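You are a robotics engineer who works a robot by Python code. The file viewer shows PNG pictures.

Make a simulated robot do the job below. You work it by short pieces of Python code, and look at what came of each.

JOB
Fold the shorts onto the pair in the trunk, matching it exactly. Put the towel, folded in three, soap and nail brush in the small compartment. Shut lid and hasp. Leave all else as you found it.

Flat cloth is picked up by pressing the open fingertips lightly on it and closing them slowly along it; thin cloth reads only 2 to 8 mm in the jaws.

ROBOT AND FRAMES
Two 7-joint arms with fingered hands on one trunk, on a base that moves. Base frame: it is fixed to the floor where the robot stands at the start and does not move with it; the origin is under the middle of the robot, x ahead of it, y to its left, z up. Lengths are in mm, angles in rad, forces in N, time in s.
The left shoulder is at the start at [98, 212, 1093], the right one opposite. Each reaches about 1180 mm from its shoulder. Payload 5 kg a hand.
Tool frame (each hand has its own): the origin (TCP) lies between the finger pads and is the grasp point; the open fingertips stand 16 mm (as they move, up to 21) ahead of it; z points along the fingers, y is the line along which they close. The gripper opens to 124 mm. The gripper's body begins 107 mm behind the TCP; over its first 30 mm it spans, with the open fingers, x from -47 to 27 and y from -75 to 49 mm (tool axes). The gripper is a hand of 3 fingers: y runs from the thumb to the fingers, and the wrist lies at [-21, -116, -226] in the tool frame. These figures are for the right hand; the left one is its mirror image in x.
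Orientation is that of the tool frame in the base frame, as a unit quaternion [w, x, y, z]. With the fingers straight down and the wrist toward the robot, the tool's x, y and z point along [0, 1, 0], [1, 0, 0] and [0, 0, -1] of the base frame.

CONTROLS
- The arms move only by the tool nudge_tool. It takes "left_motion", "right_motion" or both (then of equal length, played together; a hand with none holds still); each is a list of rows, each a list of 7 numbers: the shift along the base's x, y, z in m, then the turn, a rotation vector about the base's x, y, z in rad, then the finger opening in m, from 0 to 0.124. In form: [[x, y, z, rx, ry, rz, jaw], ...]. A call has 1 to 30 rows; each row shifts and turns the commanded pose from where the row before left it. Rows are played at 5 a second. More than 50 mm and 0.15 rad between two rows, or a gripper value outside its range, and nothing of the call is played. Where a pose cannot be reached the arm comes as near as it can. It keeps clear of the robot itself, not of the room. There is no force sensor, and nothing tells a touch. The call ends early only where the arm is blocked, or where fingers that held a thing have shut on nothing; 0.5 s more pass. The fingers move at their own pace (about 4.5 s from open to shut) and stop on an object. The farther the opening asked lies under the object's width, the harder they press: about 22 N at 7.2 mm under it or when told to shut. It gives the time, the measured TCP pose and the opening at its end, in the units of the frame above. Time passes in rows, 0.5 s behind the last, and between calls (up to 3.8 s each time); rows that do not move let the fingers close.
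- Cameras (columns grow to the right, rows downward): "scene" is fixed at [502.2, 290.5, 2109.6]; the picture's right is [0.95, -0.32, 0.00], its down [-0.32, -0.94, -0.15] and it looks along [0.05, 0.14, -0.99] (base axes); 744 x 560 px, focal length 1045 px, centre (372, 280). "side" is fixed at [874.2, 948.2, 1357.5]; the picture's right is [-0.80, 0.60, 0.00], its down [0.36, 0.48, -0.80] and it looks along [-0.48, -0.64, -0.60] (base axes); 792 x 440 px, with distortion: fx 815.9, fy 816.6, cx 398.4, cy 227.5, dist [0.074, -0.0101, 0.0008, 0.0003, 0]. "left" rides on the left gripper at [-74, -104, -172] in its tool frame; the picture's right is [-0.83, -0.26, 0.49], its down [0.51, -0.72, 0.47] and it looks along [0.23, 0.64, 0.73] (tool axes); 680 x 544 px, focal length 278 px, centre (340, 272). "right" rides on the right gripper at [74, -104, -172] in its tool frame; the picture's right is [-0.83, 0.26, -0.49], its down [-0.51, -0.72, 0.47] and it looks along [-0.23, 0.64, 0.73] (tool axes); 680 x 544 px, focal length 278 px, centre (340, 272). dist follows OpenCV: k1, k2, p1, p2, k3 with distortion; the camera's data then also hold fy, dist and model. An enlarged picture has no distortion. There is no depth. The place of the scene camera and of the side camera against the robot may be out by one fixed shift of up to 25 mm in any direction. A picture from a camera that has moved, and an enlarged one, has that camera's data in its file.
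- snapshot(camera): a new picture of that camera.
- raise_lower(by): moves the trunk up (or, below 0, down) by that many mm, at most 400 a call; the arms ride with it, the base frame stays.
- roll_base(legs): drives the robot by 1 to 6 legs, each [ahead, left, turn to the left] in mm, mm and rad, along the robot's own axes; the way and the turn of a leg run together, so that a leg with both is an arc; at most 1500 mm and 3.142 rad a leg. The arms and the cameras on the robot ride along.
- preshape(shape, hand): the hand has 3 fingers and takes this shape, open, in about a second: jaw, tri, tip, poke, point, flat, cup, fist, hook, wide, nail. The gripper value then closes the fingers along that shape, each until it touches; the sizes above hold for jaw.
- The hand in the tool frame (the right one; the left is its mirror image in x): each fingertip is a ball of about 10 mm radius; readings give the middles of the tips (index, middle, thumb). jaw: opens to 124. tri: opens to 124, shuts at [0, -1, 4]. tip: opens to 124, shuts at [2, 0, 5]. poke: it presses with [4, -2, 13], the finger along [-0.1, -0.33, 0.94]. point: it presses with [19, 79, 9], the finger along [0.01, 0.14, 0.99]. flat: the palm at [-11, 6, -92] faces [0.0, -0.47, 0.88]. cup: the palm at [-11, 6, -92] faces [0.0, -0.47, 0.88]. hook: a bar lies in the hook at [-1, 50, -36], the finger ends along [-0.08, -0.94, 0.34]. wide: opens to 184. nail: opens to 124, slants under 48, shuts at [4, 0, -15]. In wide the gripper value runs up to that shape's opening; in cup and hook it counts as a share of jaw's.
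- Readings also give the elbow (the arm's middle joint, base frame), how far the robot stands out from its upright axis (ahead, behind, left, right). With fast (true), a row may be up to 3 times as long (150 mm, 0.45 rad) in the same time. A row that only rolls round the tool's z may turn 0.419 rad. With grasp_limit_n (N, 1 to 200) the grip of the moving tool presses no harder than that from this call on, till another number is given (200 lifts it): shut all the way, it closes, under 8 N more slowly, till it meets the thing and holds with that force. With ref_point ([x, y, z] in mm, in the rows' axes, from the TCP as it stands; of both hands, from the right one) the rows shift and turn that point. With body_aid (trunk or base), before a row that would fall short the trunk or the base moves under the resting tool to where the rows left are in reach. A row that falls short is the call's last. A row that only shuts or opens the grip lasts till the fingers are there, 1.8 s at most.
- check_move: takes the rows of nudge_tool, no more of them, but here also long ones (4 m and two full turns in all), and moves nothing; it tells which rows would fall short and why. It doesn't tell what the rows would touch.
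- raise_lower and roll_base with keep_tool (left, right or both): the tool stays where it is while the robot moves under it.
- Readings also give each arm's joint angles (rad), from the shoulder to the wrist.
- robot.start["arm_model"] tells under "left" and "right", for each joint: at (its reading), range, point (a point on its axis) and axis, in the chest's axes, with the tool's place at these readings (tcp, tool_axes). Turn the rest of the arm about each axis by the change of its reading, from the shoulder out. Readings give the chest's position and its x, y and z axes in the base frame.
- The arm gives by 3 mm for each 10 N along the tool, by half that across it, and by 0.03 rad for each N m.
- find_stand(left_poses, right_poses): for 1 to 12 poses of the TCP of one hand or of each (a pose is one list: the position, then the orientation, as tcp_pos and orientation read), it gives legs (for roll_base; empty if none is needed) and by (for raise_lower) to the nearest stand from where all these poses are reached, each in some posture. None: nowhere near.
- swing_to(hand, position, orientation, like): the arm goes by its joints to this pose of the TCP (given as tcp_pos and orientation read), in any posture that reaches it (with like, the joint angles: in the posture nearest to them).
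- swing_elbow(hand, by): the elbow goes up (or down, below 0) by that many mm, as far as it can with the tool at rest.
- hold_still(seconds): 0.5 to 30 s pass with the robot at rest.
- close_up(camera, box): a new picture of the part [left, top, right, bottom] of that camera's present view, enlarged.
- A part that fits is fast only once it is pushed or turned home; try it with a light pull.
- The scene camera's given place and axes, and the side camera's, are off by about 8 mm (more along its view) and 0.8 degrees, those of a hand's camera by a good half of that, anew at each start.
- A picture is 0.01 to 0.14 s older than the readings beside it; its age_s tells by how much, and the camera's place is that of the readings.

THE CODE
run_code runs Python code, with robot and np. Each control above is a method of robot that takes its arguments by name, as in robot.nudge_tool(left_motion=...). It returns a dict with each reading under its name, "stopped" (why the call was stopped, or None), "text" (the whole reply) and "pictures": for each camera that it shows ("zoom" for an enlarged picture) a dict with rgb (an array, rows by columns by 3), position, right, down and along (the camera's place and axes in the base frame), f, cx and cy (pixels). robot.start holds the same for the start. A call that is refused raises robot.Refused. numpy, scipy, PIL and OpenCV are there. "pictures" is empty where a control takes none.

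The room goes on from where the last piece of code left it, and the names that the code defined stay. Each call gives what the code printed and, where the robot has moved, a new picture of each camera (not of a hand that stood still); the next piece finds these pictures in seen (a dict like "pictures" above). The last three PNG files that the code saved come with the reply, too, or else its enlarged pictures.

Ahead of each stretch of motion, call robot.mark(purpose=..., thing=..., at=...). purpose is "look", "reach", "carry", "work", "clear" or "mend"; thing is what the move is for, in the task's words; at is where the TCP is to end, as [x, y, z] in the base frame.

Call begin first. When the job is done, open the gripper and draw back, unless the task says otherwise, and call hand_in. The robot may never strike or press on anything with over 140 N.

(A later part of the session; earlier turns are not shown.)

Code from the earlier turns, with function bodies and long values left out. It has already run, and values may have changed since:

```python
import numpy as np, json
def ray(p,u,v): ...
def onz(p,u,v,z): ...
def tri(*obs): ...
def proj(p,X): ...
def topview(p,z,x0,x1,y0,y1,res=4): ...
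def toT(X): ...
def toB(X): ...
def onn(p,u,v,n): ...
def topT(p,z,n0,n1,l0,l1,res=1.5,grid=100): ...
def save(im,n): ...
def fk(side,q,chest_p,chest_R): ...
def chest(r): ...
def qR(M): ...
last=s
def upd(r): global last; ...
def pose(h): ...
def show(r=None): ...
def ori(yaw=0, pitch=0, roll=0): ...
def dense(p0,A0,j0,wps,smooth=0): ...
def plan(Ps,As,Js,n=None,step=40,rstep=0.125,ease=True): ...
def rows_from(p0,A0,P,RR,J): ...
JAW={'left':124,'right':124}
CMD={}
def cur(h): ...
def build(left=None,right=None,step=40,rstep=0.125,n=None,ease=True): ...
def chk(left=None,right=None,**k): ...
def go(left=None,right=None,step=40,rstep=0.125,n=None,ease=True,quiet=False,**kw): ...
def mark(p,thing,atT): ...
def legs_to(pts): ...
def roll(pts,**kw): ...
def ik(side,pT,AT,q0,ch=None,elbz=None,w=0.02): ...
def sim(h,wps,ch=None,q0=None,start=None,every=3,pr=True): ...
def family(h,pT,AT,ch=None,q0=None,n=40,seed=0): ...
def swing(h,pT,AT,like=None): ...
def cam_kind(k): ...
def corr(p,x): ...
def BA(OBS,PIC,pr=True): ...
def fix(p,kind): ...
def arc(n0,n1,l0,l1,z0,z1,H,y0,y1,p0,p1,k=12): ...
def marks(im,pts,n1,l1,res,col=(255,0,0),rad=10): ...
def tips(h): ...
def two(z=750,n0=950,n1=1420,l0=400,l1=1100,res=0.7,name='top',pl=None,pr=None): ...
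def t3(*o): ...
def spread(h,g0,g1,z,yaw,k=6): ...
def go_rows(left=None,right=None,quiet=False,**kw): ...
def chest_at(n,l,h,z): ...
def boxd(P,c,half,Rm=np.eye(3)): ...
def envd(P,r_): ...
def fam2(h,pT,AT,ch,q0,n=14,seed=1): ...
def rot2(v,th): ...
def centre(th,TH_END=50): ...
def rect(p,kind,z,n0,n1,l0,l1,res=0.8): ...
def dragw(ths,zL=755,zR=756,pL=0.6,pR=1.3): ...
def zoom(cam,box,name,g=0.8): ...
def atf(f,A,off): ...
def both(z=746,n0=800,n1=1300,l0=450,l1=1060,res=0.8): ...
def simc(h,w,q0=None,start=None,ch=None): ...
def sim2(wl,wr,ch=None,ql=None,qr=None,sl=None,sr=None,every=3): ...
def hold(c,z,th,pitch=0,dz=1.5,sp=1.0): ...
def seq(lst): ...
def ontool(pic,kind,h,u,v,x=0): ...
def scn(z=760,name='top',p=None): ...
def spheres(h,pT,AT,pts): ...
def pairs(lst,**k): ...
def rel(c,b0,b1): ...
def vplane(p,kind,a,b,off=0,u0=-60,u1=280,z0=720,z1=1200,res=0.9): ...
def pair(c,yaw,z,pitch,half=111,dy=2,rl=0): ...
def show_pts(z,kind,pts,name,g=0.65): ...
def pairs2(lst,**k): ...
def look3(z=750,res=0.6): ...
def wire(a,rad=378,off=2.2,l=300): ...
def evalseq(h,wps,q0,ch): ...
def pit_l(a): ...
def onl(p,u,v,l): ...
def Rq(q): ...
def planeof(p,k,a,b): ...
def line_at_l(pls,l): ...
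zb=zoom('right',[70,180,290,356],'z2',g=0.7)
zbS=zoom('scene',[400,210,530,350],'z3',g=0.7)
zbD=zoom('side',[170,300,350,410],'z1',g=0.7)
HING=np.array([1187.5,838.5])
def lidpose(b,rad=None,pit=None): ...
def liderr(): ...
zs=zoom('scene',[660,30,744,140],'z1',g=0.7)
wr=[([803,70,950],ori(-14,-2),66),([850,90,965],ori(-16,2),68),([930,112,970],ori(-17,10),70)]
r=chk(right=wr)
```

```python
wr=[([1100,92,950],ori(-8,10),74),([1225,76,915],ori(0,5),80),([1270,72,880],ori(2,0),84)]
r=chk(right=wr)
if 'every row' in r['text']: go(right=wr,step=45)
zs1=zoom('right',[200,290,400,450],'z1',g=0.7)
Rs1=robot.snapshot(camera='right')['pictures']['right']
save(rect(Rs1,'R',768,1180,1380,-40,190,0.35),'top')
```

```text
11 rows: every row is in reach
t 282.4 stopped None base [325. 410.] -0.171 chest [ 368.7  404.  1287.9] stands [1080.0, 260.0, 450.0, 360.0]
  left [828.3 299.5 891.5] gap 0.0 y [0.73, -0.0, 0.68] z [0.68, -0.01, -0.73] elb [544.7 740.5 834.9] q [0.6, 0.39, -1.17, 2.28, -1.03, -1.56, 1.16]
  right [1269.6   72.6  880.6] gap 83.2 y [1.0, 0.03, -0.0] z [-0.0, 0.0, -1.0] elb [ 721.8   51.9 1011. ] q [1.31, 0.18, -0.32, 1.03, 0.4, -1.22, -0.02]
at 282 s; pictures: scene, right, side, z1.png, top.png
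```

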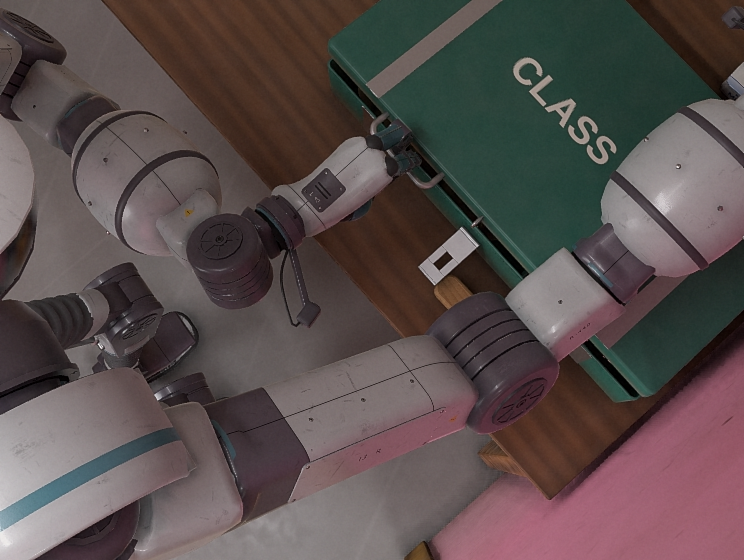

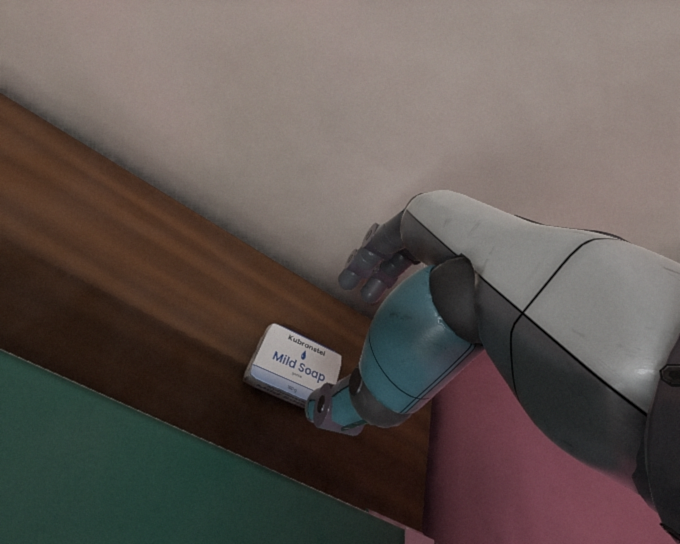

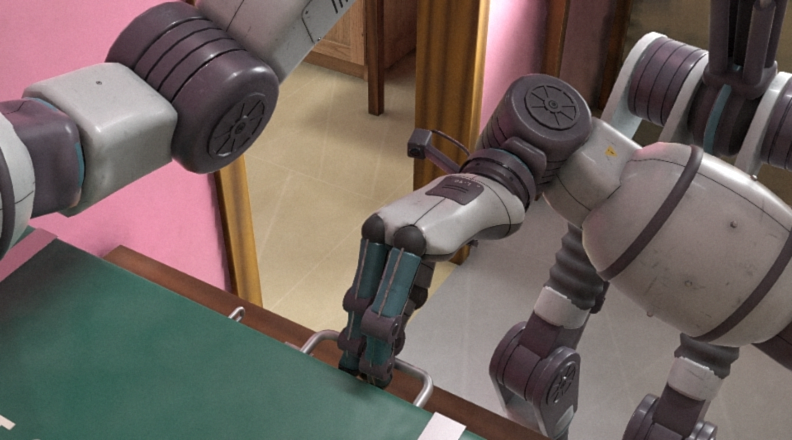

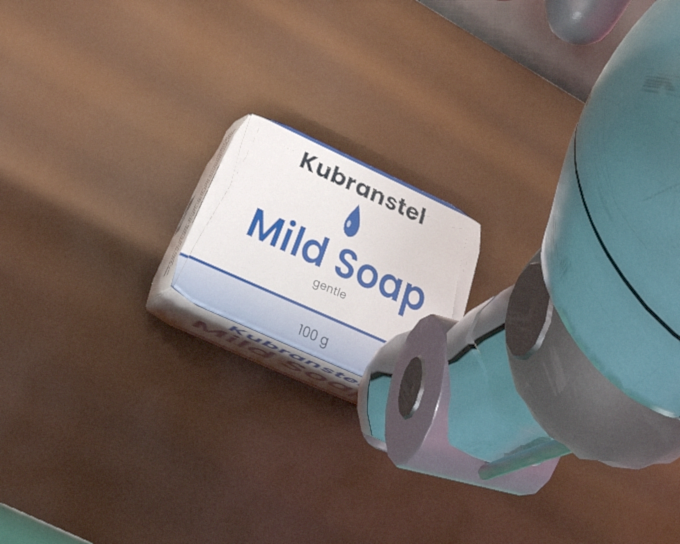

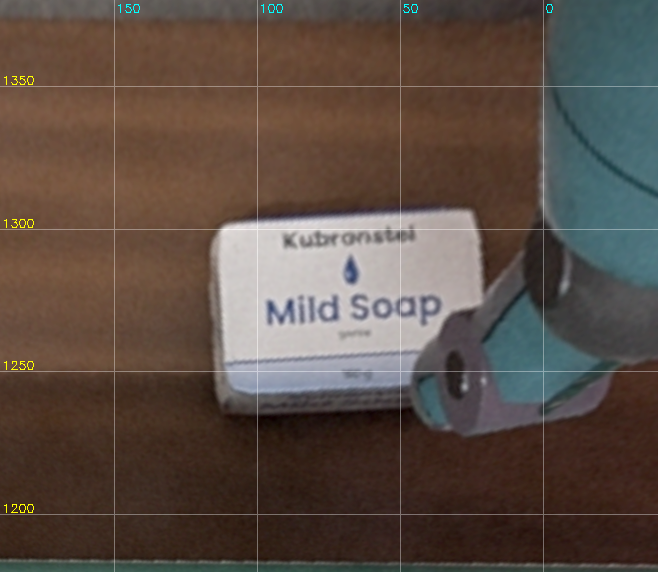

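```python
print(t3((zs,'S',675,234),(zs1,'R',183,254)),t3((zs,'S',657,260),(zs1,'R',170,288)),t3((zs,'S',620,298),(zs1,'R',147,308)))
for zz in (762,766,770):
    print(zz,[toT(onz(fix(zs1,'R'),*uv,zz)).round(1) for uv in[(248,115),(481,226),(170,290)]])
print('bottom front',[toT(onz(fix(zs1,'R'),*uv,741)).round(1) for uv in[(150,313),(350,402)]])
print('lid back edge',[toT(onz(fix(Rs1,'R'),*uv,862)).round(1) for uv in[(100,392),(400,529)]])
print(last['right_fingertips'])
```

```text
(array([1247.2,  111.6,  786.4]), [0.3, 0.3]) (array([1238.3,  110.1,  786.8]), [0.8, 0.8]) (array([1239. ,  109.8,  756.4]), [0.5, 0.5])
762 [array([1302.7,  111.4,  762. ]), array([1308.5,   21.6,  762. ]), array([1244.3,  107.5,  762. ])]
766 [array([1300.8,  111.9,  766. ]), array([1306.5,   23.3,  766. ]), array([1243.2,  108. ,  766. ])]
770 [array([1298.8,  112.3,  770. ]), array([1304.5,   25. ,  770. ]), array([1242. ,  108.4,  770. ])]
bottom front [array([1241.8,  107. ,  741. ]), array([1244.3,   37.7,  741. ])]
lid back edge [array([1177.9,  182.4,  862. ]), array([1174.7,  -10.1,  862. ])]
[[8.3, 50.8, 5.1], [-16.2, 51.8, 5.3], [0.4, -52.0, 3.7]]
at 282 s; pictures: none, as the robot has not moved
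```

```python
def liddist(S,alpha):
    a=np.radians(alpha);u=np.array([-np.cos(a),np.sin(a)]);v=np.array([np.sin(a),np.cos(a)])
    d=np.stack([S[0][:,0]-HING[0],S[0][:,2]-HING[1]],1)
    x=d@u;y=d@v
    dx=np.maximum(np.maximum(-x,x-336),0);dy=np.maximum(np.maximum(-y,y-26),0);dl=np.maximum(np.maximum(-108-S[0][:,1],S[0][:,1]-462),0)
    return np.sqrt(dx**2+dy**2+dl**2)-S[1]
q=np.array(last['right_joint angles'])
for z_ in(840,800,759):
    p=np.array([1273,68,z_]);A=ori(3.5,0);q,e,pts=ik('right',p,A,q);S_=spheres('right',p,A,pts)
    print(z_,round(e,1),q.round(2),pts[3].round(),liddist(S_,7).round())
```

```text
840 0.0 [ 1.3  0.2 -0.3  1.   0.4 -1.1 -0.1] [ 720.   55. 1006.] [ 71.  93. 119. 101.  23. 111. 134. 111.  83.  68.  63.  54.  36.  72.
 198. 290. 382.]
800 0.0 [ 1.3  0.2 -0.3  0.9  0.4 -1.1 -0.1] [717.  61. 999.] [ 43.  53.  80.  99.  17.  95.  94.  78.  53.  41.  38.  35.  25.  70.
 197. 289. 381.]
759 0.0 [ 1.3  0.1 -0.3  0.8  0.4 -1.  -0.1] [717.  68. 995.] [ 26.  14.  39. 105.  28.  92.  53.  45.  23.  14.  15.  17.  17.  69.
 195. 288. 380.]
at 282 s; pictures: none, as the robot has not moved
```

```python
mark('reach','soap',[1273,69,760])
AS=ori(3.5,0)
go(right=[([1273,70,840],AS,84),([1273,69,760],AS,82)],step=28)
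zs2=zoom('right',[260,240,440,384],'z1',g=0.7)
```

```text
t 284.1 stopped None base [325. 410.] -0.171 chest [ 368.9  404.  1287.9] stands [1080.0, 260.0, 450.0, 350.0]
  left [828.3 299.5 891.6] gap 0.0 y [0.73, -0.0, 0.68] z [0.68, -0.01, -0.73] elb [544.7 740.5 834.9] q [0.6, 0.39, -1.17, 2.28, -1.03, -1.56, 1.16]
  right [1273.    68.6  760.5] gap 82.7 y [1.0, 0.06, -0.0] z [-0.0, 0.0, -1.0] elb [716.3  69.4 996. ] q [1.27, 0.15, -0.33, 0.82, 0.42, -0.99, -0.12]
at 284 s; pictures: scene, right, side, z1.png
```

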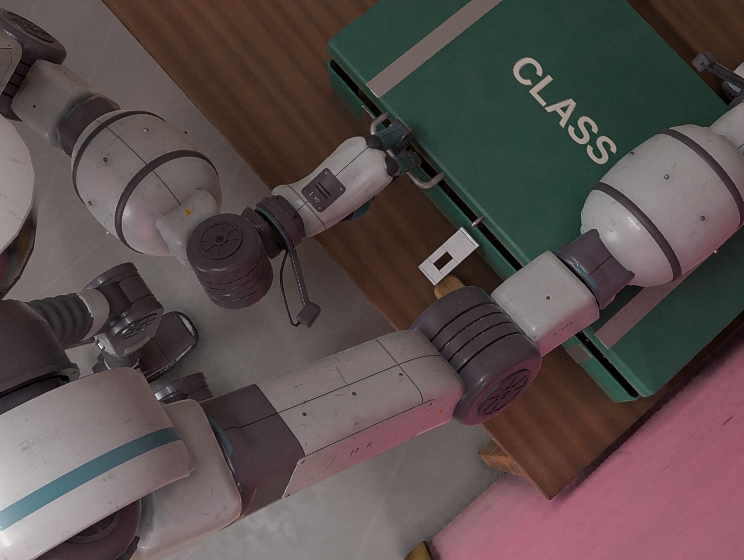

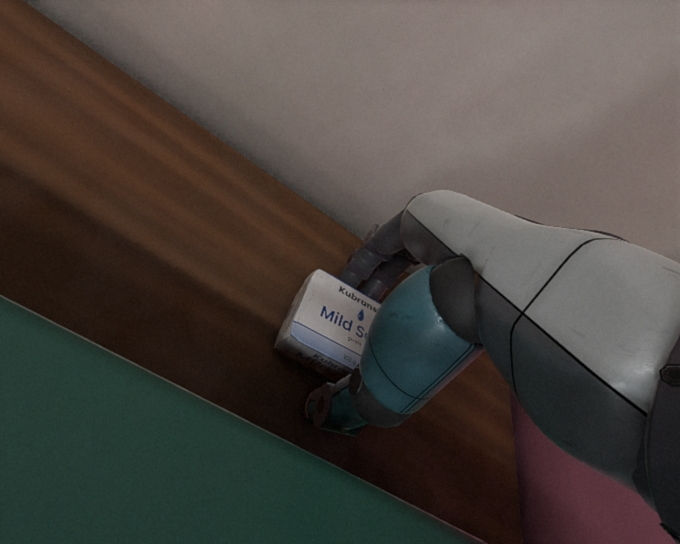

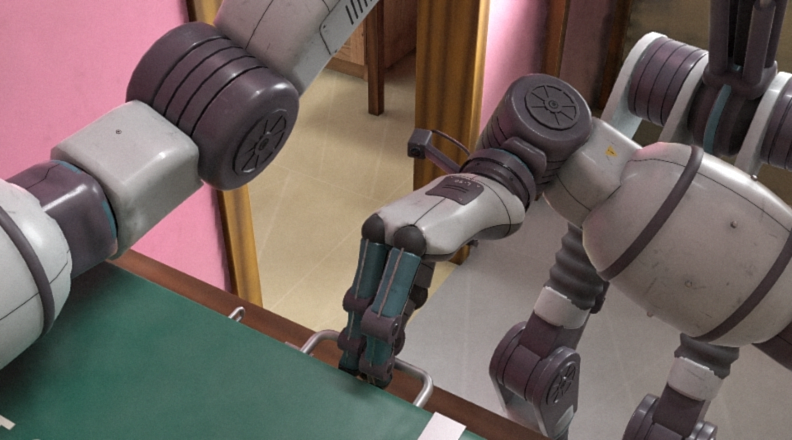

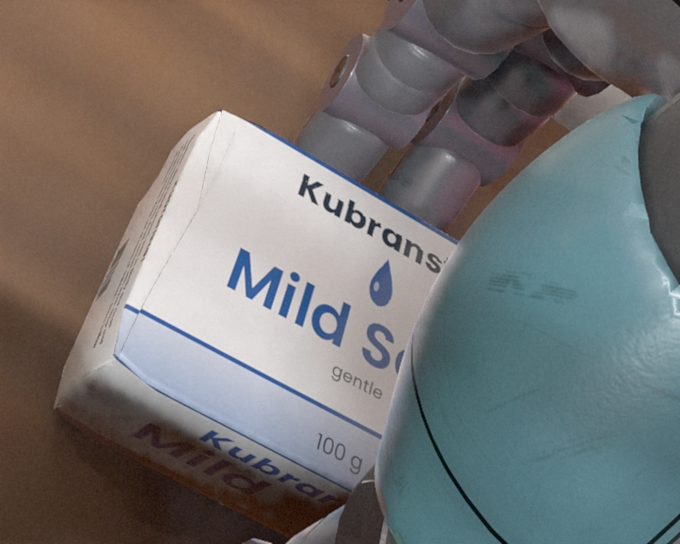

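```python
for a_,b_ in[((351,222),(381,285)),((248,115),(220,110)),((183,254),(127,307)),((147,308),(55,405))]: print(t3((zs1,'R',*a_),(zs2,'R',*b_)))
mark('carry','soap',[1273,69,900])
p0,A0=cur('right')
go_rows(right=[(p0,A0,40),(p0,A0,40)],grasp_limit_n=9)
if 50<last['right_finger_gap']<66:
    go(right=[([1273,69,775],AS,40),([1272,69,820],AS,40)],step=22)
```

```text
(array([1282.8,   68. ,  772.4]), [0.4, 0.4])
(array([1297.7,  112.2,  772.3]), [0.4, 0.4])
(array([1252.9,  109.6,  767.8]), [0.0, 0.0])
(array([1242.9,  108.5,  740.1]), [0.1, 0.1])
t 286.0 stopped None base [325. 410.] -0.171 chest [ 369.1  404.  1288. ] stands [1080.0, 260.0, 450.0, 350.0]
  left [828.3 299.5 891.6] gap 0.0 y [0.73, -0.0, 0.68] z [0.68, -0.01, -0.73] elb [544.7 740.5 834.9] q [0.6, 0.39, -1.18, 2.28, -1.03, -1.56, 1.16]
  right [1273.8   69.1  761. ] gap 56.6 y [1.0, 0.06, -0.0] z [-0.0, -0.0, -1.0] elb [716.3  69.4 996. ] q [1.27, 0.15, -0.33, 0.82, 0.41, -0.99, -0.12]
t 287.2 stopped None base [326. 410.] -0.171 chest [ 369.1  403.7 1288. ] stands [1080.0, 260.0, 450.0, 360.0]
  left [828.6 299.1 891.4] gap 0.0 y [0.73, -0.0, 0.68] z [0.68, -0.01, -0.73] elb [545.6 740.  834.8] q [0.6, 0.39, -1.17, 2.28, -1.03, -1.56, 1.16]
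  right [1272.1   68.6  821.1] gap 56.6 y [1.0, 0.06, -0.0] z [-0.0, -0.0, -1.0] elb [ 716.5   59.8 1001. ] q [1.28, 0.17, -0.32, 0.94, 0.41, -1.11, -0.08]
at 287 s; pictures: scene, right, side
```

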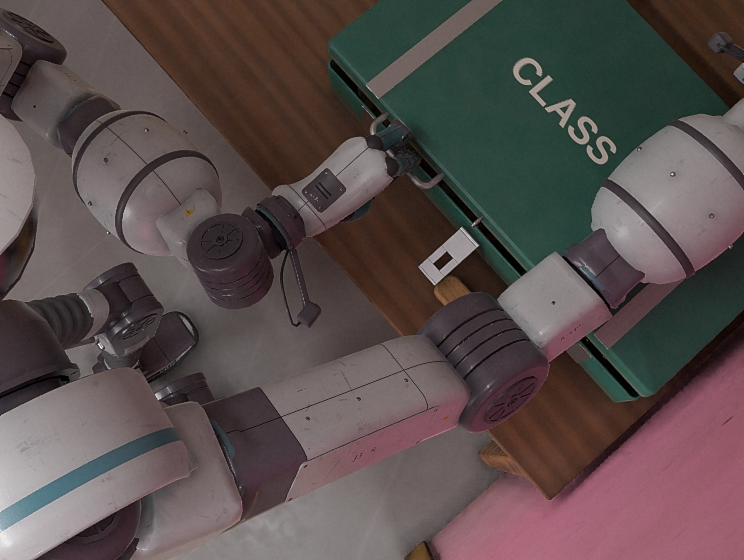

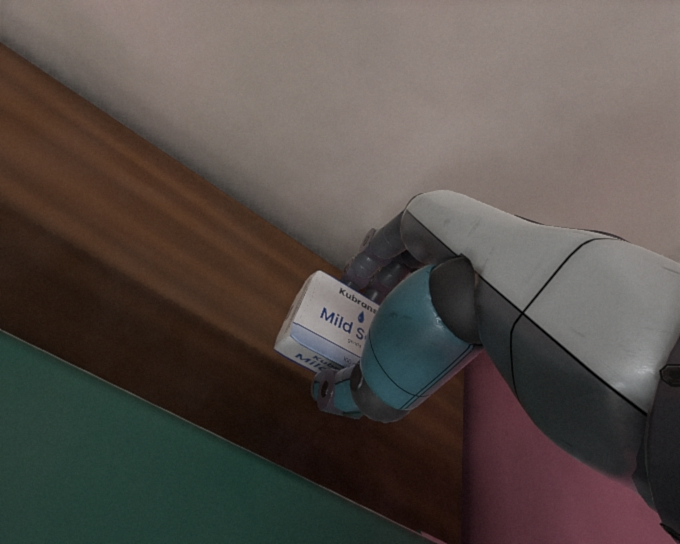

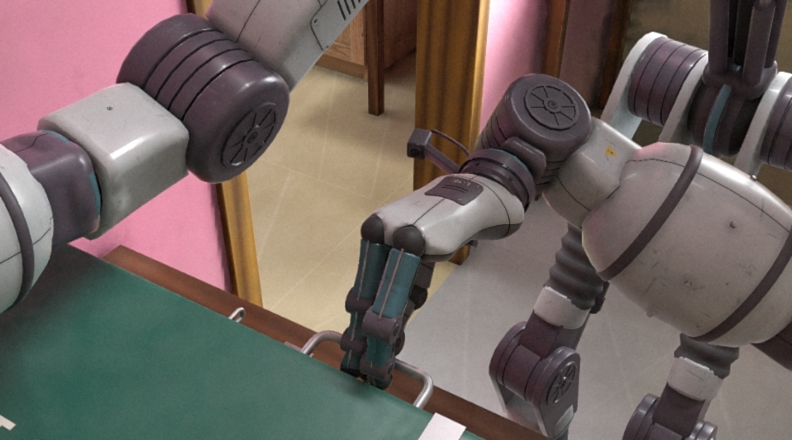

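```python
wr=[([1268,70,880],AS,40),([1225,76,925],ori(0,5),40),([1100,92,955],ori(-8,10),40),([930,105,972],ori(-16,8),40),([850,78,968],ori(-15,0),40),([795,48,955],ori(-13,-6),40)]
sim2([(cur('left')[0],cur('left')[1])],wr,every=2)
r=chk(right=wr)
mark('carry','soap',[795,48,955])
if 'every row' in r['text']: go(right=wr,step=42)
liderr()
```

```text
0 err 0.0 0.0 arms 79 L {} [545. 742. 835.] [0.6, 0.39, -1.18, 2.28, -1.03, -1.56, 1.16] R {'lid': -41} [ 718.   56. 1002.] [1.28, 0.18, -0.32, 0.97, 0.41, -1.14, -0.07]
2 err 0.0 0.0 arms 80 L {} [545. 742. 835.] [0.6, 0.39, -1.18, 2.28, -1.03, -1.56, 1.16] R {'lid': -41} [698.  41. 984.] [1.23, 0.21, -0.3, 1.22, 0.38, -1.27, 0.02]
4 err 0.0 0.0 arms 76 L {} [545. 742. 835.] [0.6, 0.39, -1.18, 2.28, -1.03, -1.56, 1.16] R {'lid': -17} [646.  30. 938.] [1.08, 0.25, -0.27, 1.55, 0.3, -1.38, 0.16]
6 err 0.0 0.0 arms 87 L {} [545. 742. 835.] [0.6, 0.39, -1.18, 2.28, -1.03, -1.56, 1.16] R {} [594.  26. 901.] [0.95, 0.28, -0.25, 1.83, 0.21, -1.48, 0.28]
8 err 0.0 0.0 arms 107 L {} [545. 742. 835.] [0.6, 0.39, -1.18, 2.28, -1.03, -1.56, 1.16] R {} [551.  23. 878.] [0.85, 0.3, -0.23, 2.04, 0.17, -1.61, 0.35]
10 err 0.0 0.0 arms 92 L {} [545. 742. 835.] [0.6, 0.39, -1.18, 2.28, -1.03, -1.56, 1.16] R {} [511.  22. 860.] [0.75, 0.31, -0.21, 2.23, 0.13, -1.74, 0.41]
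12 err 0.0 0.0 arms 104 L {} [545. 742. 835.] [0.6, 0.39, -1.18, 2.28, -1.03, -1.56, 1.16] R {} [476.   9. 854.] [0.68, 0.35, -0.12, 2.36, 0.21, -1.88, 0.4]
14 err 0.0 0.0 arms 133 L {} [545. 742. 835.] [0.6, 0.39, -1.18, 2.28, -1.03, -1.56, 1.16] R {'rightw': 43} [435.  -9. 852.] [0.59, 0.39, 0.01, 2.42, 0.37, -1.99, 0.35]
15 err 0.0 0.0 arms 143 L {} [545. 742. 835.] [0.6, 0.39, -1.18, 2.28, -1.03, -1.56, 1.16] R {'rightw': 36} [422. -16. 854.] [0.57, 0.41, 0.05, 2.43, 0.41, -2.01, 0.34]
16 rows: every row is in reach
time: 290.7
left_tcp_pos: [643.7, 602.7, 894.0]
left_orientation: [0.209, 0.511, 0.776, 0.304]
left_finger_gap: 0.0
left_shape: jaw
left_fingertips: [[-10.3, 2.4, 4.7], [16.3, -0.2, 3.1], [-1.6, -11.9, 3.7]]
left_joint angles: [0.599, 0.386, -1.169, 2.283, -1.028, -1.562, 1.171]
left_elbow: [210.0, 894.9, 836.0]
right_tcp_pos: [733.1, 391.2, 966.6]
right_orientation: [-0.012, 0.648, 0.761, -0.012]
right_finger_gap: 56.3
right_shape: jaw
right_fingertips: [[9.6, 36.4, 4.7], [-16.0, 37.3, 5.3], [-0.4, -40.3, 3.5]]
right_joint angles: [0.63, 0.529, -0.106, 2.416, 0.426, -1.908, 0.531]
right_elbow: [424.2, 112.1, 884.1]
right joints allow a turn about the tool's z of: [0.175, -4.189]
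trunk trave
t 290.7 stopped stopped in row 15 (right hand): the arm was blocked; the commanded pose is now the measured one base [325. 410.] -0.171 chest [ 367.6  405.7 1288.6] stands [630.0, 260.0, 450.0, 530.0]
  left [829.1 300.4 894. ] gap 0.0 y [0.73, 0.01, 0.69] z [0.69, -0.01, -0.73] elb [545.6 739.8 836. ] q [0.6, 0.39, -1.17, 2.28, -1.03, -1.56, 1.17]
  right [827.9  70.8 966.6] gap 56.3 y [0.97, -0.24, -0.03] z [-0.03, 0.01, -1.0] elb [434.1 -64.1 884.1] q [0.63, 0.53, -0.11, 2.42, 0.43, -1.91, 0.53]
angle 8.8 cmd 8.0 rad 362.7 cmd 365.1 dl 1.2
at 291 s; pictures: scene, right, side
```

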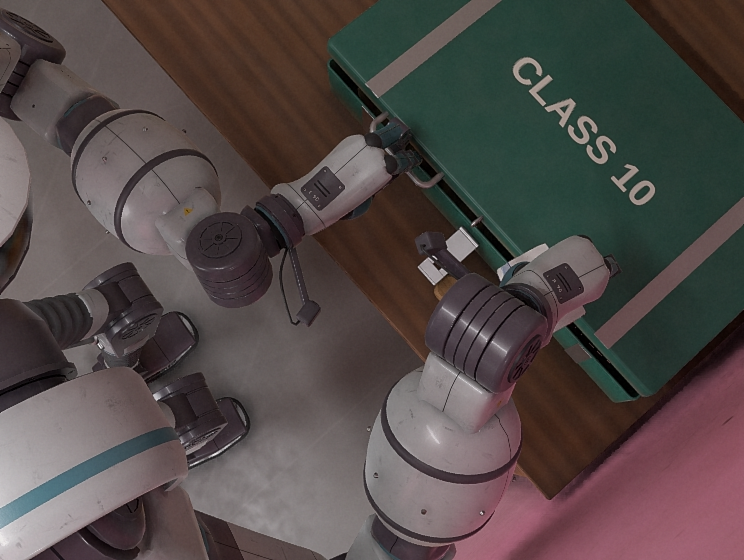

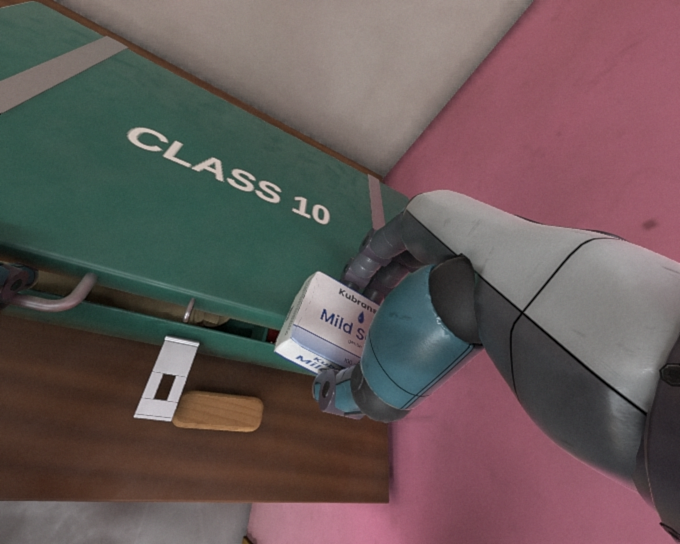

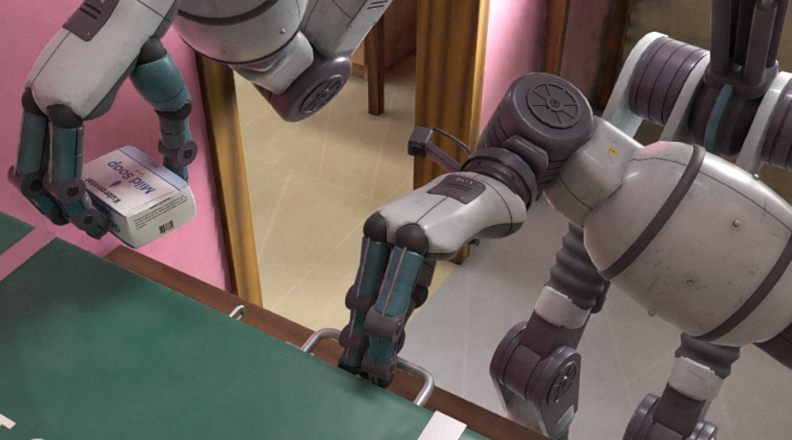

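```python
print(last['text'][640:1400])
p,A=pose('right');q=np.array(last['right_joint angles'])
for ez in(884,870,855,845,838):
    q,e,pts=ik('right',p,A,q,elbz=ez,w=0.001);print(ez,round(e,1),q.round(2),pts[3].round())
ch=chest_at(325,410,-0.171,1371)
for ez in(960,940,925,915):
    q,e,pts=ik('right',p,A,q,ch=ch,elbz=ez,w=0.001);print('high',ez,round(e,1),q.round(2),pts[3].round())
```

```text
ow a turn about the tool's z of: [0.175, -4.189]
trunk travel left (down, up): [-472.0, 92.0]
robot x, y, heading: [137.4, 505.3, 0.234]
stands out: [630.0, 260.0, 450.0, 530.0]
chest position: [178.1, 517.7, 1288.6]
chest axes: [[0.8929, 0.2135, -0.3965], [-0.2331, 0.9725, -0.0012], [0.3853, 0.0935, 0.918]]
stopped in row 15 (right hand): the arm was blocked; the commanded pose is now the measured one
884 0.0 [ 0.6  0.5 -0.1  2.4  0.4 -1.9  0.5] [435. -62. 884.]
870 0.0 [ 0.6  0.5 -0.1  2.4  0.4 -1.9  0.5] [440. -37. 870.]
855 0.0 [ 0.6  0.4 -0.   2.4  0.3 -2.   0.4] [446.  -5. 855.]
845 0.0 [ 0.6  0.3 -0.   2.4  0.3 -2.   0.3] [453.  22. 845.]
838 0.0 [ 0.6  0.3  0.   2.4  0.2 -2.   0.2] [458.  45. 838.]
high 960 0.0 [ 0.4  0.5 -0.2  2.2  0.3 -1.7  0.5] [364. -49. 960.]
high 940 0.0 [ 0.3  0.4 -0.1  2.2  0.3 -1.7  0.4] [367. -11. 940.]
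high 925 0.0 [ 0.3  0.3 -0.1  2.2  0.2 -1.7  0.3] [371.  24. 925.]
high 915 0.0 [ 0.3  0.3 -0.   2.2  0.2 -1.8  0.3] [376.  54. 915.]
at 291 s; pictures: none, as the robot has not moved
```

```python
mark('mend','soap',pose('right')[0])
r=upd(robot.swing_elbow(hand='right',by=-32));CMD.clear();show()
if last['stopped'] is None and toT(np.array(last['right_elbow']))[1]>-25:
    r=upd(robot.raise_lower(by=80,keep_tool='both'));CMD.clear();show()
    if last['stopped'] is None: roll([(325,475,np.radians(-13))],keep_tool='both')
liderr();print(last['left_fingertips'])
```

```text
t 291.8 stopped None base [325. 410.] -0.171 chest [ 368.2  404.6 1289.7] stands [640.0, 260.0, 450.0, 460.0]
  left [829.2 299.9 893.9] gap 0.0 y [0.73, 0.0, 0.69] z [0.69, -0.01, -0.73] elb [545.1 741.2 836.9] q [0.6, 0.39, -1.17, 2.28, -1.03, -1.56, 1.18]
  right [828.5  69.1 965.8] gap 56.3 y [0.97, -0.24, -0.03] z [-0.03, 0.02, -1.0] elb [446.1   0.2 852.9] q [0.61, 0.37, -0.02, 2.41, 0.32, -1.96, 0.36]
t 293.8 stopped None base [325. 410.] -0.171 chest [ 321.3  412.6 1371.7] stands [640.0, 260.0, 460.0, 460.0]
  left [829.2 299.9 892.9] gap 0.0 y [0.73, 0.0, 0.69] z [0.69, -0.01, -0.73] elb [532.  761.2 938. ] q [0.44, 0.43, -1.23, 2.07, -0.99, -1.5, 1.4]
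  right [828.8  69.3 964.4] gap 56.3 y [0.97, -0.24, -0.04] z [-0.03, 0.01, -1.0] elb [367.6  19.9 928. ] q [0.3, 0.36, -0.07, 2.24, 0.25, -1.72, 0.34]
legs [[-13.22, 63.37, -0.06]]
t 296.1 stopped None base [325. 476.] -0.227 chest [ 320.5  477.4 1372.2] stands [660.0, 260.0, 410.0, 480.0]
  left [829.2 299.5 893.2] gap 0.0 y [0.73, -0.0, 0.68] z [0.68, -0.01, -0.73] elb [554.1 762.2 926.9] q [0.46, 0.32, -1.22, 1.98, -1.0, -1.54, 1.38]
  right [828.4  68.2 965.5] gap 55.8 y [0.97, -0.24, -0.04] z [-0.03, 0.01, -1.0] elb [355.3  60.6 939.8] q [0.34, 0.4, -0.03, 2.15, 0.35, -1.67, 0.26]
angle 8.7 cmd 8.7 rad 362.4 cmd 362.4 dl 0.0
[[-8.3, 2.3, 5.3], [16.3, -0.2, 3.1], [0.0, -12.0, 3.4]]
at 296 s; pictures: scene, side
```

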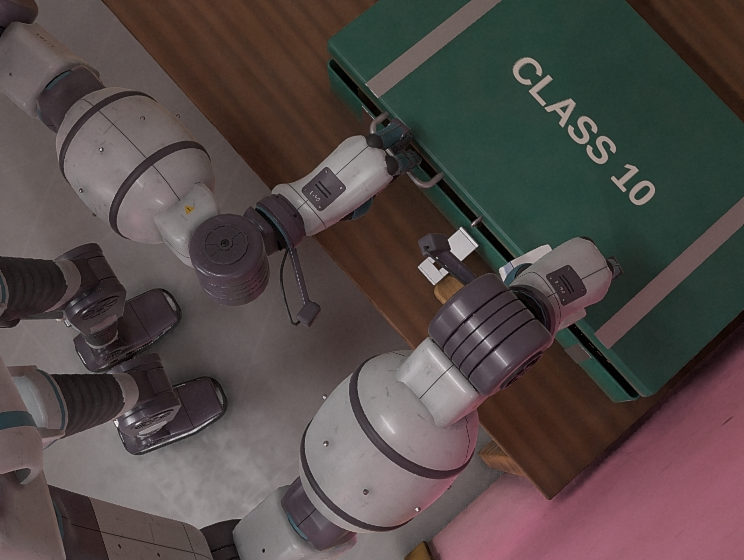

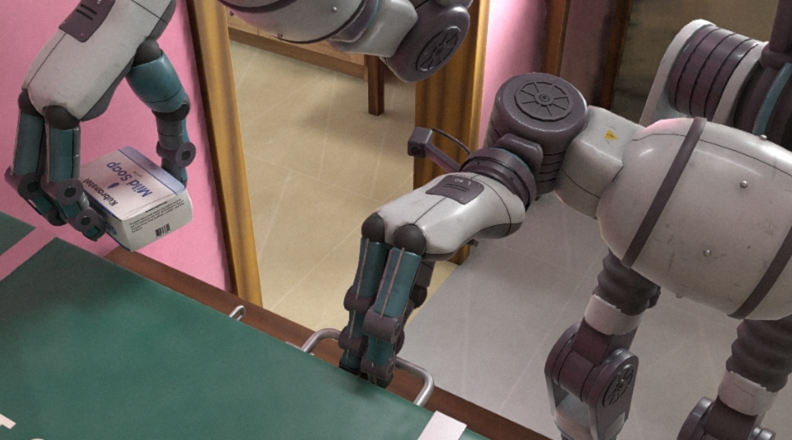

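```python
bs=[8.7,8.7,8.7,10,12.5,16,20,25,30,35,40,45,50,55,59.5,63,65]
wl=[(*lidpose(b,362.5),0) for b in bs]
wr=[([820,60,963],ori(-13,-1),40),([803,44,957],ori(-12,0),40),([792,34,952],ori(-12,1),40)]+[([790,32,951],ori(-12,1),40)]*(len(bs)-3)
sim2(wl,wr,every=3)
mark('work','lid',wl[-1][0])
go_rows(left=wl[:7],right=wr[:7]);liderr();print(last['left_fingertips'],last['text'].split('\n')[-1])
z_=zoom('left',[290,260,440,380],'z1',g=0.7)
```

```text
0 err 0.0 0.0 arms 118 L {} [561. 760. 929.] [0.47, 0.32, -1.21, 2.01, -0.98, -1.56, 1.33] R {} [352.  60. 940.] [0.33, 0.4, -0.02, 2.16, 0.35, -1.66, 0.25]
3 err 0.0 0.0 arms 56 L {} [612. 731. 948.] [0.59, 0.28, -1.09, 2.14, -0.79, -1.64, 1.11] R {} [330.  54. 940.] [0.28, 0.43, 0.02, 2.18, 0.38, -1.61, 0.22]
6 err 0.0 0.0 arms 69 L {} [677. 696. 986.] [0.75, 0.23, -0.93, 2.13, -0.57, -1.67, 0.96] R {} [309.  51. 941.] [0.24, 0.44, 0.05, 2.19, 0.41, -1.58, 0.19]
9 err 0.0 0.0 arms 172 L {} [ 727.  672. 1029.] [0.89, 0.2, -0.8, 1.99, -0.38, -1.64, 0.88] R {} [292.  50. 941.] [0.2, 0.45, 0.09, 2.2, 0.42, -1.54, 0.18]
t 297.9 stopped None base [325. 476.] -0.227 chest [ 320.8  477.  1372.3] stands [630.0, 260.0, 410.0, 500.0]
  left [848.1 299.5 962.5] gap 0.0 y [0.75, -0.0, 0.66] z [0.66, -0.01, -0.75] elb [578.3 749.9 935. ] q [0.51, 0.3, -1.16, 2.09, -0.9, -1.59, 1.23]
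  right [790.2  31.8 950.2] gap 55.8 y [0.98, -0.21, 0.02] z [0.02, -0.0, -1.0] elb [291.1  49.2 941.2] q [0.2, 0.45, 0.09, 2.2, 0.43, -1.54, 0.18]
angle 20.1 cmd 20.0 rad 361.4 cmd 362.5 dl 0.6
[[-8.3, 2.3, 5.3], [16.2, -1.1, 3.5], [0.4, -11.2, 3.1]] chest axes: [[0.9703, 0.1736, -0.1682], [-0.1762, 0.9844, -0.0002], [0.1656, 0.0298, 0.9857]]
at 298 s; pictures: scene, right, left, side, z1.png
```

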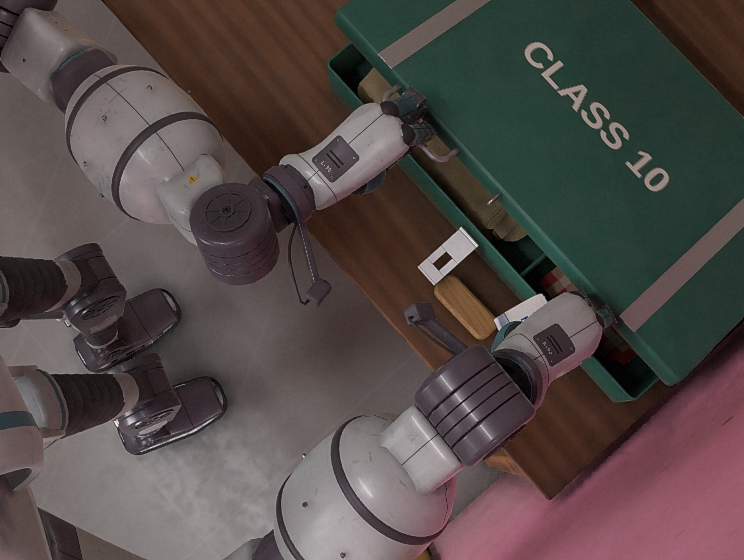

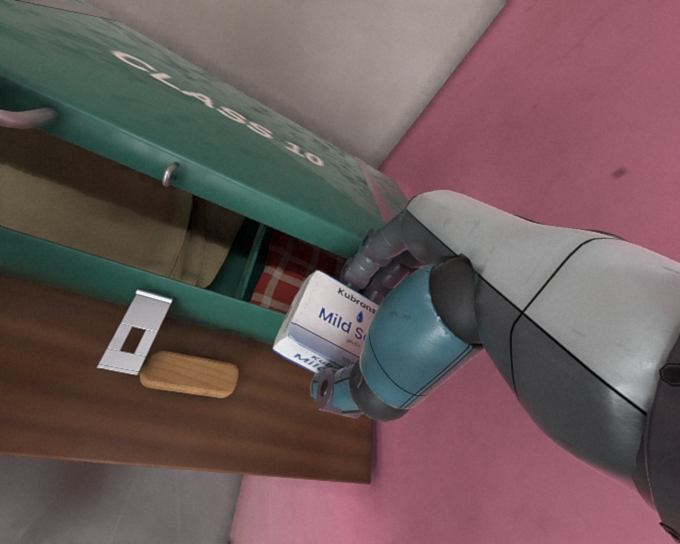

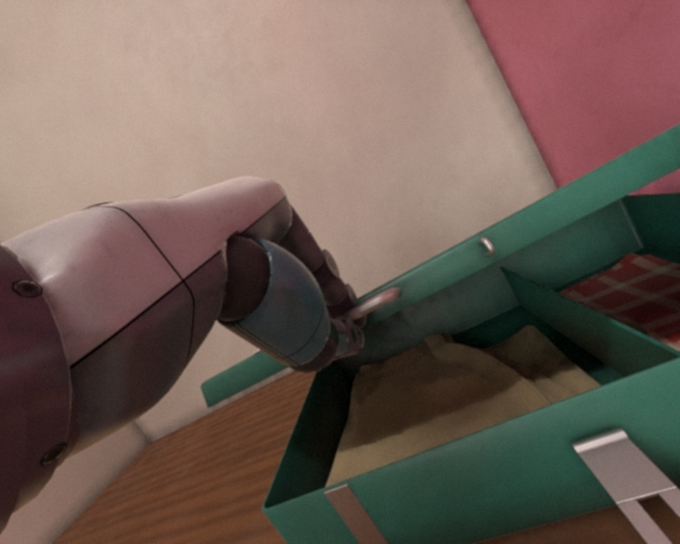

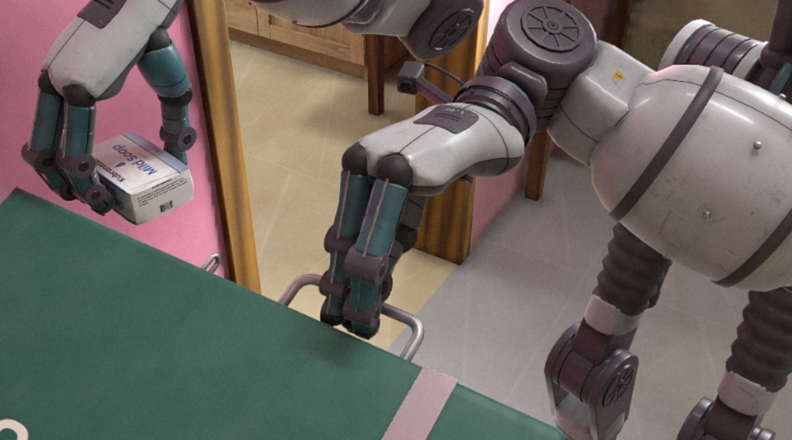

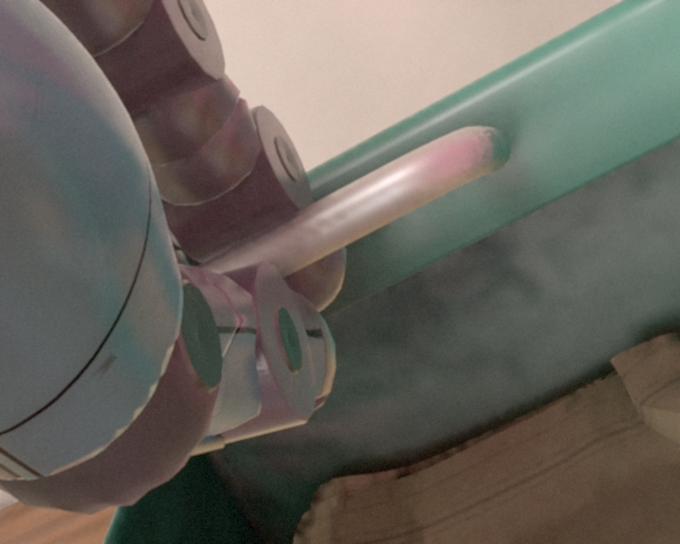

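```python
bs=[22,26,31,36,41,46,51,56,60.5,64,66]
go_rows(left=[(*lidpose(b,np.interp(b,[20,66],[360.8,358.5])),0) for b in bs]);liderr();print(last['left_fingertips'])
wr=[([880,20,935],ori(-9,3),40),([980,5,900],ori(-5,3),40),([1048,0,850],ori(-1,0),40),([1050,0,778],ori(-0.7,0),40)]
sim2([(cur('left')[0],cur('left')[1])],wr,every=2)
q=np.array(last['right_joint angles'])
for w in wr:
    q,e,pts=ik('right',np.array(w[0],float),w[1],q);print(liddist(spheres('right',np.array(w[0],float),w[1],pts),64).min().round())
```

```text
t 300.5 stopped None base [325. 476.] -0.227 chest [ 320.8  477.  1372.3] stands [770.0, 260.0, 360.0, 500.0]
  left [1042.9  297.4 1163.6] gap 0.0 y [0.82, -0.01, 0.57] z [0.57, -0.01, -0.82] elb [ 723.9  671.1 1029. ] q [0.88, 0.2, -0.79, 1.98, -0.38, -1.62, 0.88]
  right [790.5  31.4 950.8] gap 55.8 y [0.98, -0.21, 0.02] z [0.02, -0.0, -1.0] elb [291.1  49.2 941.2] q [0.2, 0.45, 0.09, 2.2, 0.43, -1.54, 0.18]
angle 66.0 cmd 66.0 rad 355.8 cmd 358.5 dl 0.8
[[-8.0, 1.9, 3.8], [14.9, -2.6, 2.7], [0.5, -12.6, 2.6]]
0 err 0.0 0.0 arms 169 L {} [ 726.  669. 1029.] [0.89, 0.19, -0.79, 1.98, -0.38, -1.62, 0.87] R {} [307.  48. 942.] [0.23, 0.45, 0.06, 2.16, 0.42, -1.52, 0.17]
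2 err 0.0 0.0 arms 154 L {} [ 726.  669. 1029.] [0.89, 0.19, -0.79, 1.98, -0.38, -1.62, 0.87] R {} [365.  47. 948.] [0.36, 0.42, -0.01, 1.97, 0.42, -1.43, 0.1]
4 err 0.0 0.0 arms 171 L {} [ 726.  669. 1029.] [0.89, 0.19, -0.79, 1.98, -0.38, -1.62, 0.87] R {} [423.  49. 961.] [0.5, 0.4, -0.07, 1.74, 0.43, -1.33, 0.02]
6 err 0.0 0.0 arms 206 L {} [ 726.  669. 1029.] [0.89, 0.19, -0.79, 1.98, -0.38, -1.62, 0.87] R {} [482.  56. 982.] [0.63, 0.35, -0.13, 1.47, 0.46, -1.23, -0.09]
8 err 0.0 0.0 arms 242 L {} [ 726.  669. 1029.] [0.89, 0.19, -0.79, 1.98, -0.38, -1.62, 0.87] R {'trunk': -14} [501.  69. 985.] [0.66, 0.32, -0.16, 1.27, 0.47, -1.1, -0.18]
9 err 0.0 0.0 arms 252 L {} [ 726.  669. 1029.] [0.89, 0.19, -0.79, 1.98, -0.38, -1.62, 0.87] R {'trunk': -34} [501.  72. 983.] [0.66, 0.31, -0.16, 1.23, 0.47, -1.06, -0.19]
140.0
65.0
21.0
51.0
at 300 s; pictures: scene, left, side
```

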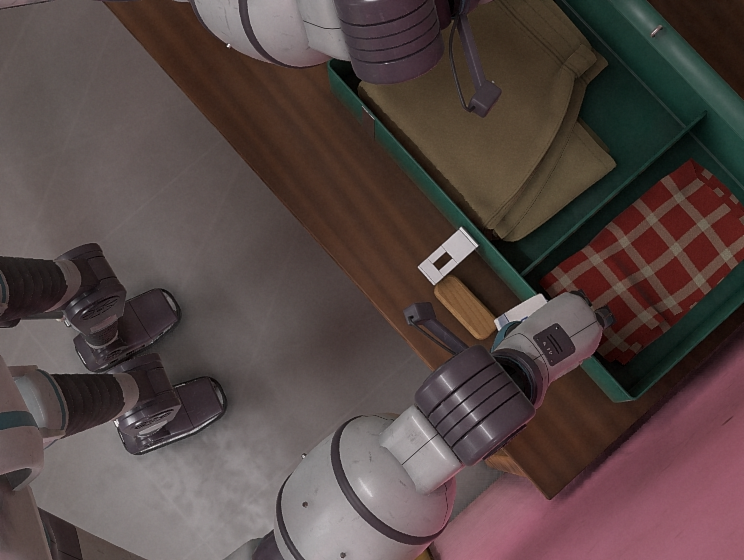

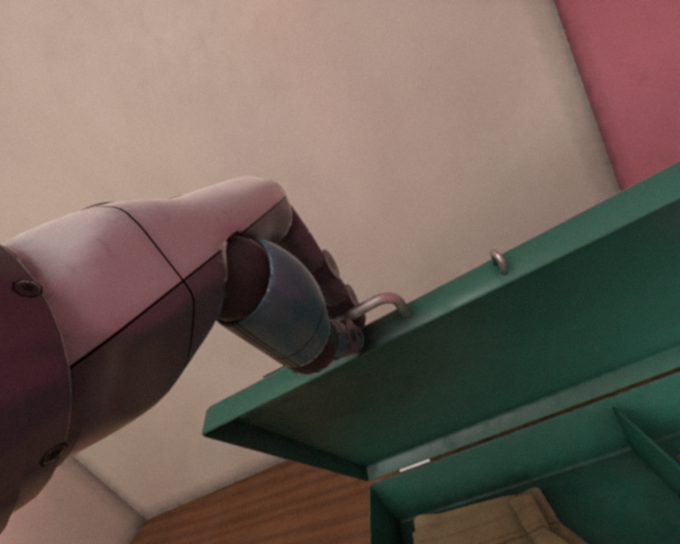

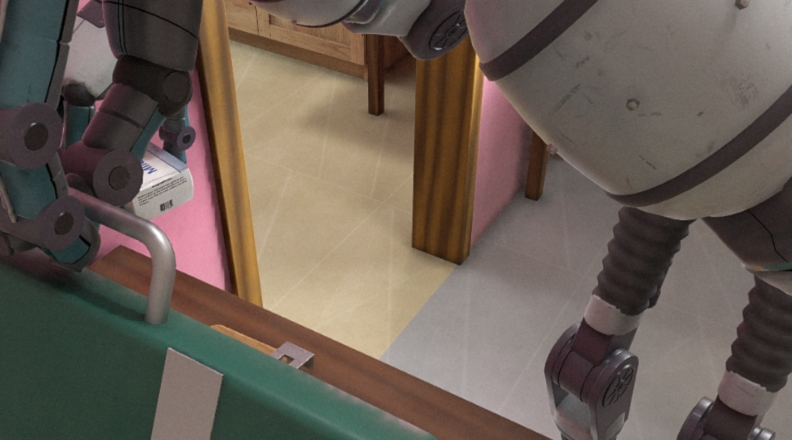

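```python
wr=[([875,20,930],ori(-9,3),40),([965,5,885],ori(-5,3),40),([1035,0,830],ori(-1,0),40),([1050,-1,792],ori(-1,0),40)]
mark('carry','soap',[1050,-1,775])
go(left=[(*lidpose(66,355.3),0)],right=wr,step=38,quiet=True)
go_rows(right=[([1050,-1,783],None,40),([1050,-1,777],None,40),([1050,-1,774],None,40)]);liderr()
zs3=zoom('right',[230,230,450,406],'z1',g=0.6)
```

```text
t 304.0 stopped None base [325. 476.] -0.227 chest [ 320.3  477.1 1372.1] stands [900.0, 260.0, 360.0, 440.0]
  left [1043.3  297.1 1163.1] gap 0.0 y [0.82, -0.01, 0.57] z [0.57, -0.01, -0.82] elb [ 724.1  671.1 1027.7] q [0.88, 0.2, -0.79, 1.98, -0.38, -1.61, 0.88]
  right [1049.7   -1.1  773.4] gap 55.8 y [1.0, -0.02, -0.0] z [-0.0, 0.0, -1.0] elb [499.5  71.1 983. ] q [0.66, 0.32, -0.17, 1.23, 0.47, -1.04, -0.18]
angle 66.0 cmd 66.0 rad 355.2 cmd 355.3 dl 0.6
at 304 s; pictures: scene, right, side, z1.png
```

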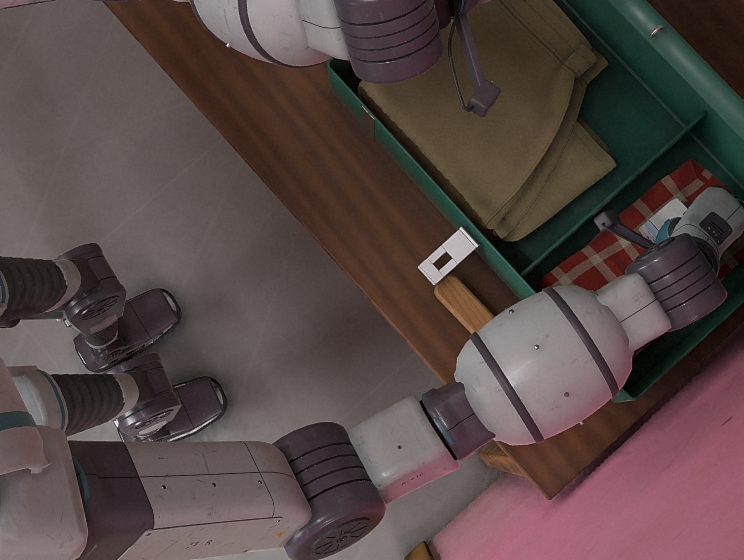

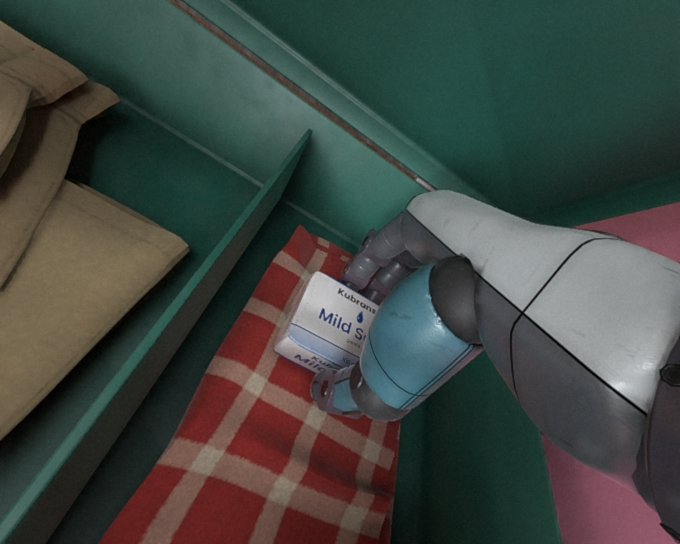

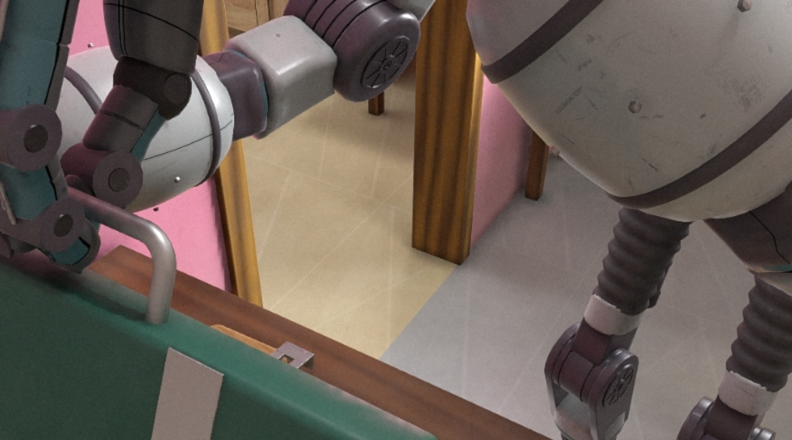

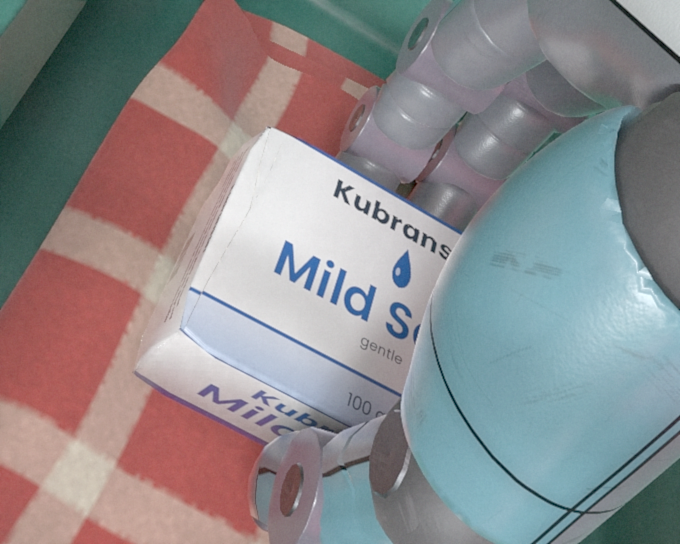

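```python
Sn=seen['scene']
P=toT(onz(fix(Sn,'S'),622,268,1005));A=ori(-14,-2);print('knuckle',(A.T@(P-np.array([828.4,68.2,965.5]))).round())
P=toT(onz(fix(Sn,'S'),612,315,990));A=ori(-12,1);print('knuckle',(A.T@(P-np.array([790.2,31.8,950.2]))).round())
# brush from earlier zooms
print('hasp tip right',t3((zb,'R',216,366),(zbS,'S',254,289),(zbD,'D',498,181)),'left',t3((zb,'R',57,322),(zbS,'S',190,214),(zbD,'D',607,233)))
print('lip bottom',t3((zb,'R',227,381),(zbS,'S',259,290)),toT(onz(fix(zbD,'D'),599,295,777)))
print('barrel',t3((zb,'R',217,55),(zbS,'S',364,60)),t3((zb,'R',355,104),(zbS,'S',433,132)))
print('slot',[t3((zb,'R',*a),(zbS,'S',*b),(zbD,'D',*c))[0].round(1) for a,b,c in[((198,183),(303,152),(463,305)),((252,202),(330,182),(420,283)),((207,287),(274,231),(486,231)),((147,269),(247,200),(527,253))]])
for zz in(762,768):
    save(np.hstack([rect(p,k,zz,730,860,40,210,0.35) for p,k in((zb,'R'),(zbS,'S'),(zbD,'D'))]),'a' if zz==762 else 'b')
```

```text
knuckle [-21.  78. -42.]
knuckle [-18.  77. -38.]
hasp tip right (array([772. , 166.1, 789.7]), [2.1, 0.7, 1.7]) left (array([772.6, 197.6, 789.7]), [2.0, 0.6, 1.4])
lip bottom (array([774.1, 166.3, 775.2]), [1.4, 1.4]) [781.3 198.9 777. ]
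barrel (array([844.4, 197. , 804.9]), [1.5, 1.5]) (array([845.6, 165.2, 803.9]), [1.2, 1.2])
slot [array([812.4, 187.5, 796.8]), array([812.2, 175.1, 796.8]), array([788.8, 175.4, 792.8]), array([789.2, 187.9, 792.7])]
at 304 s; pictures: a.png, b.png
```

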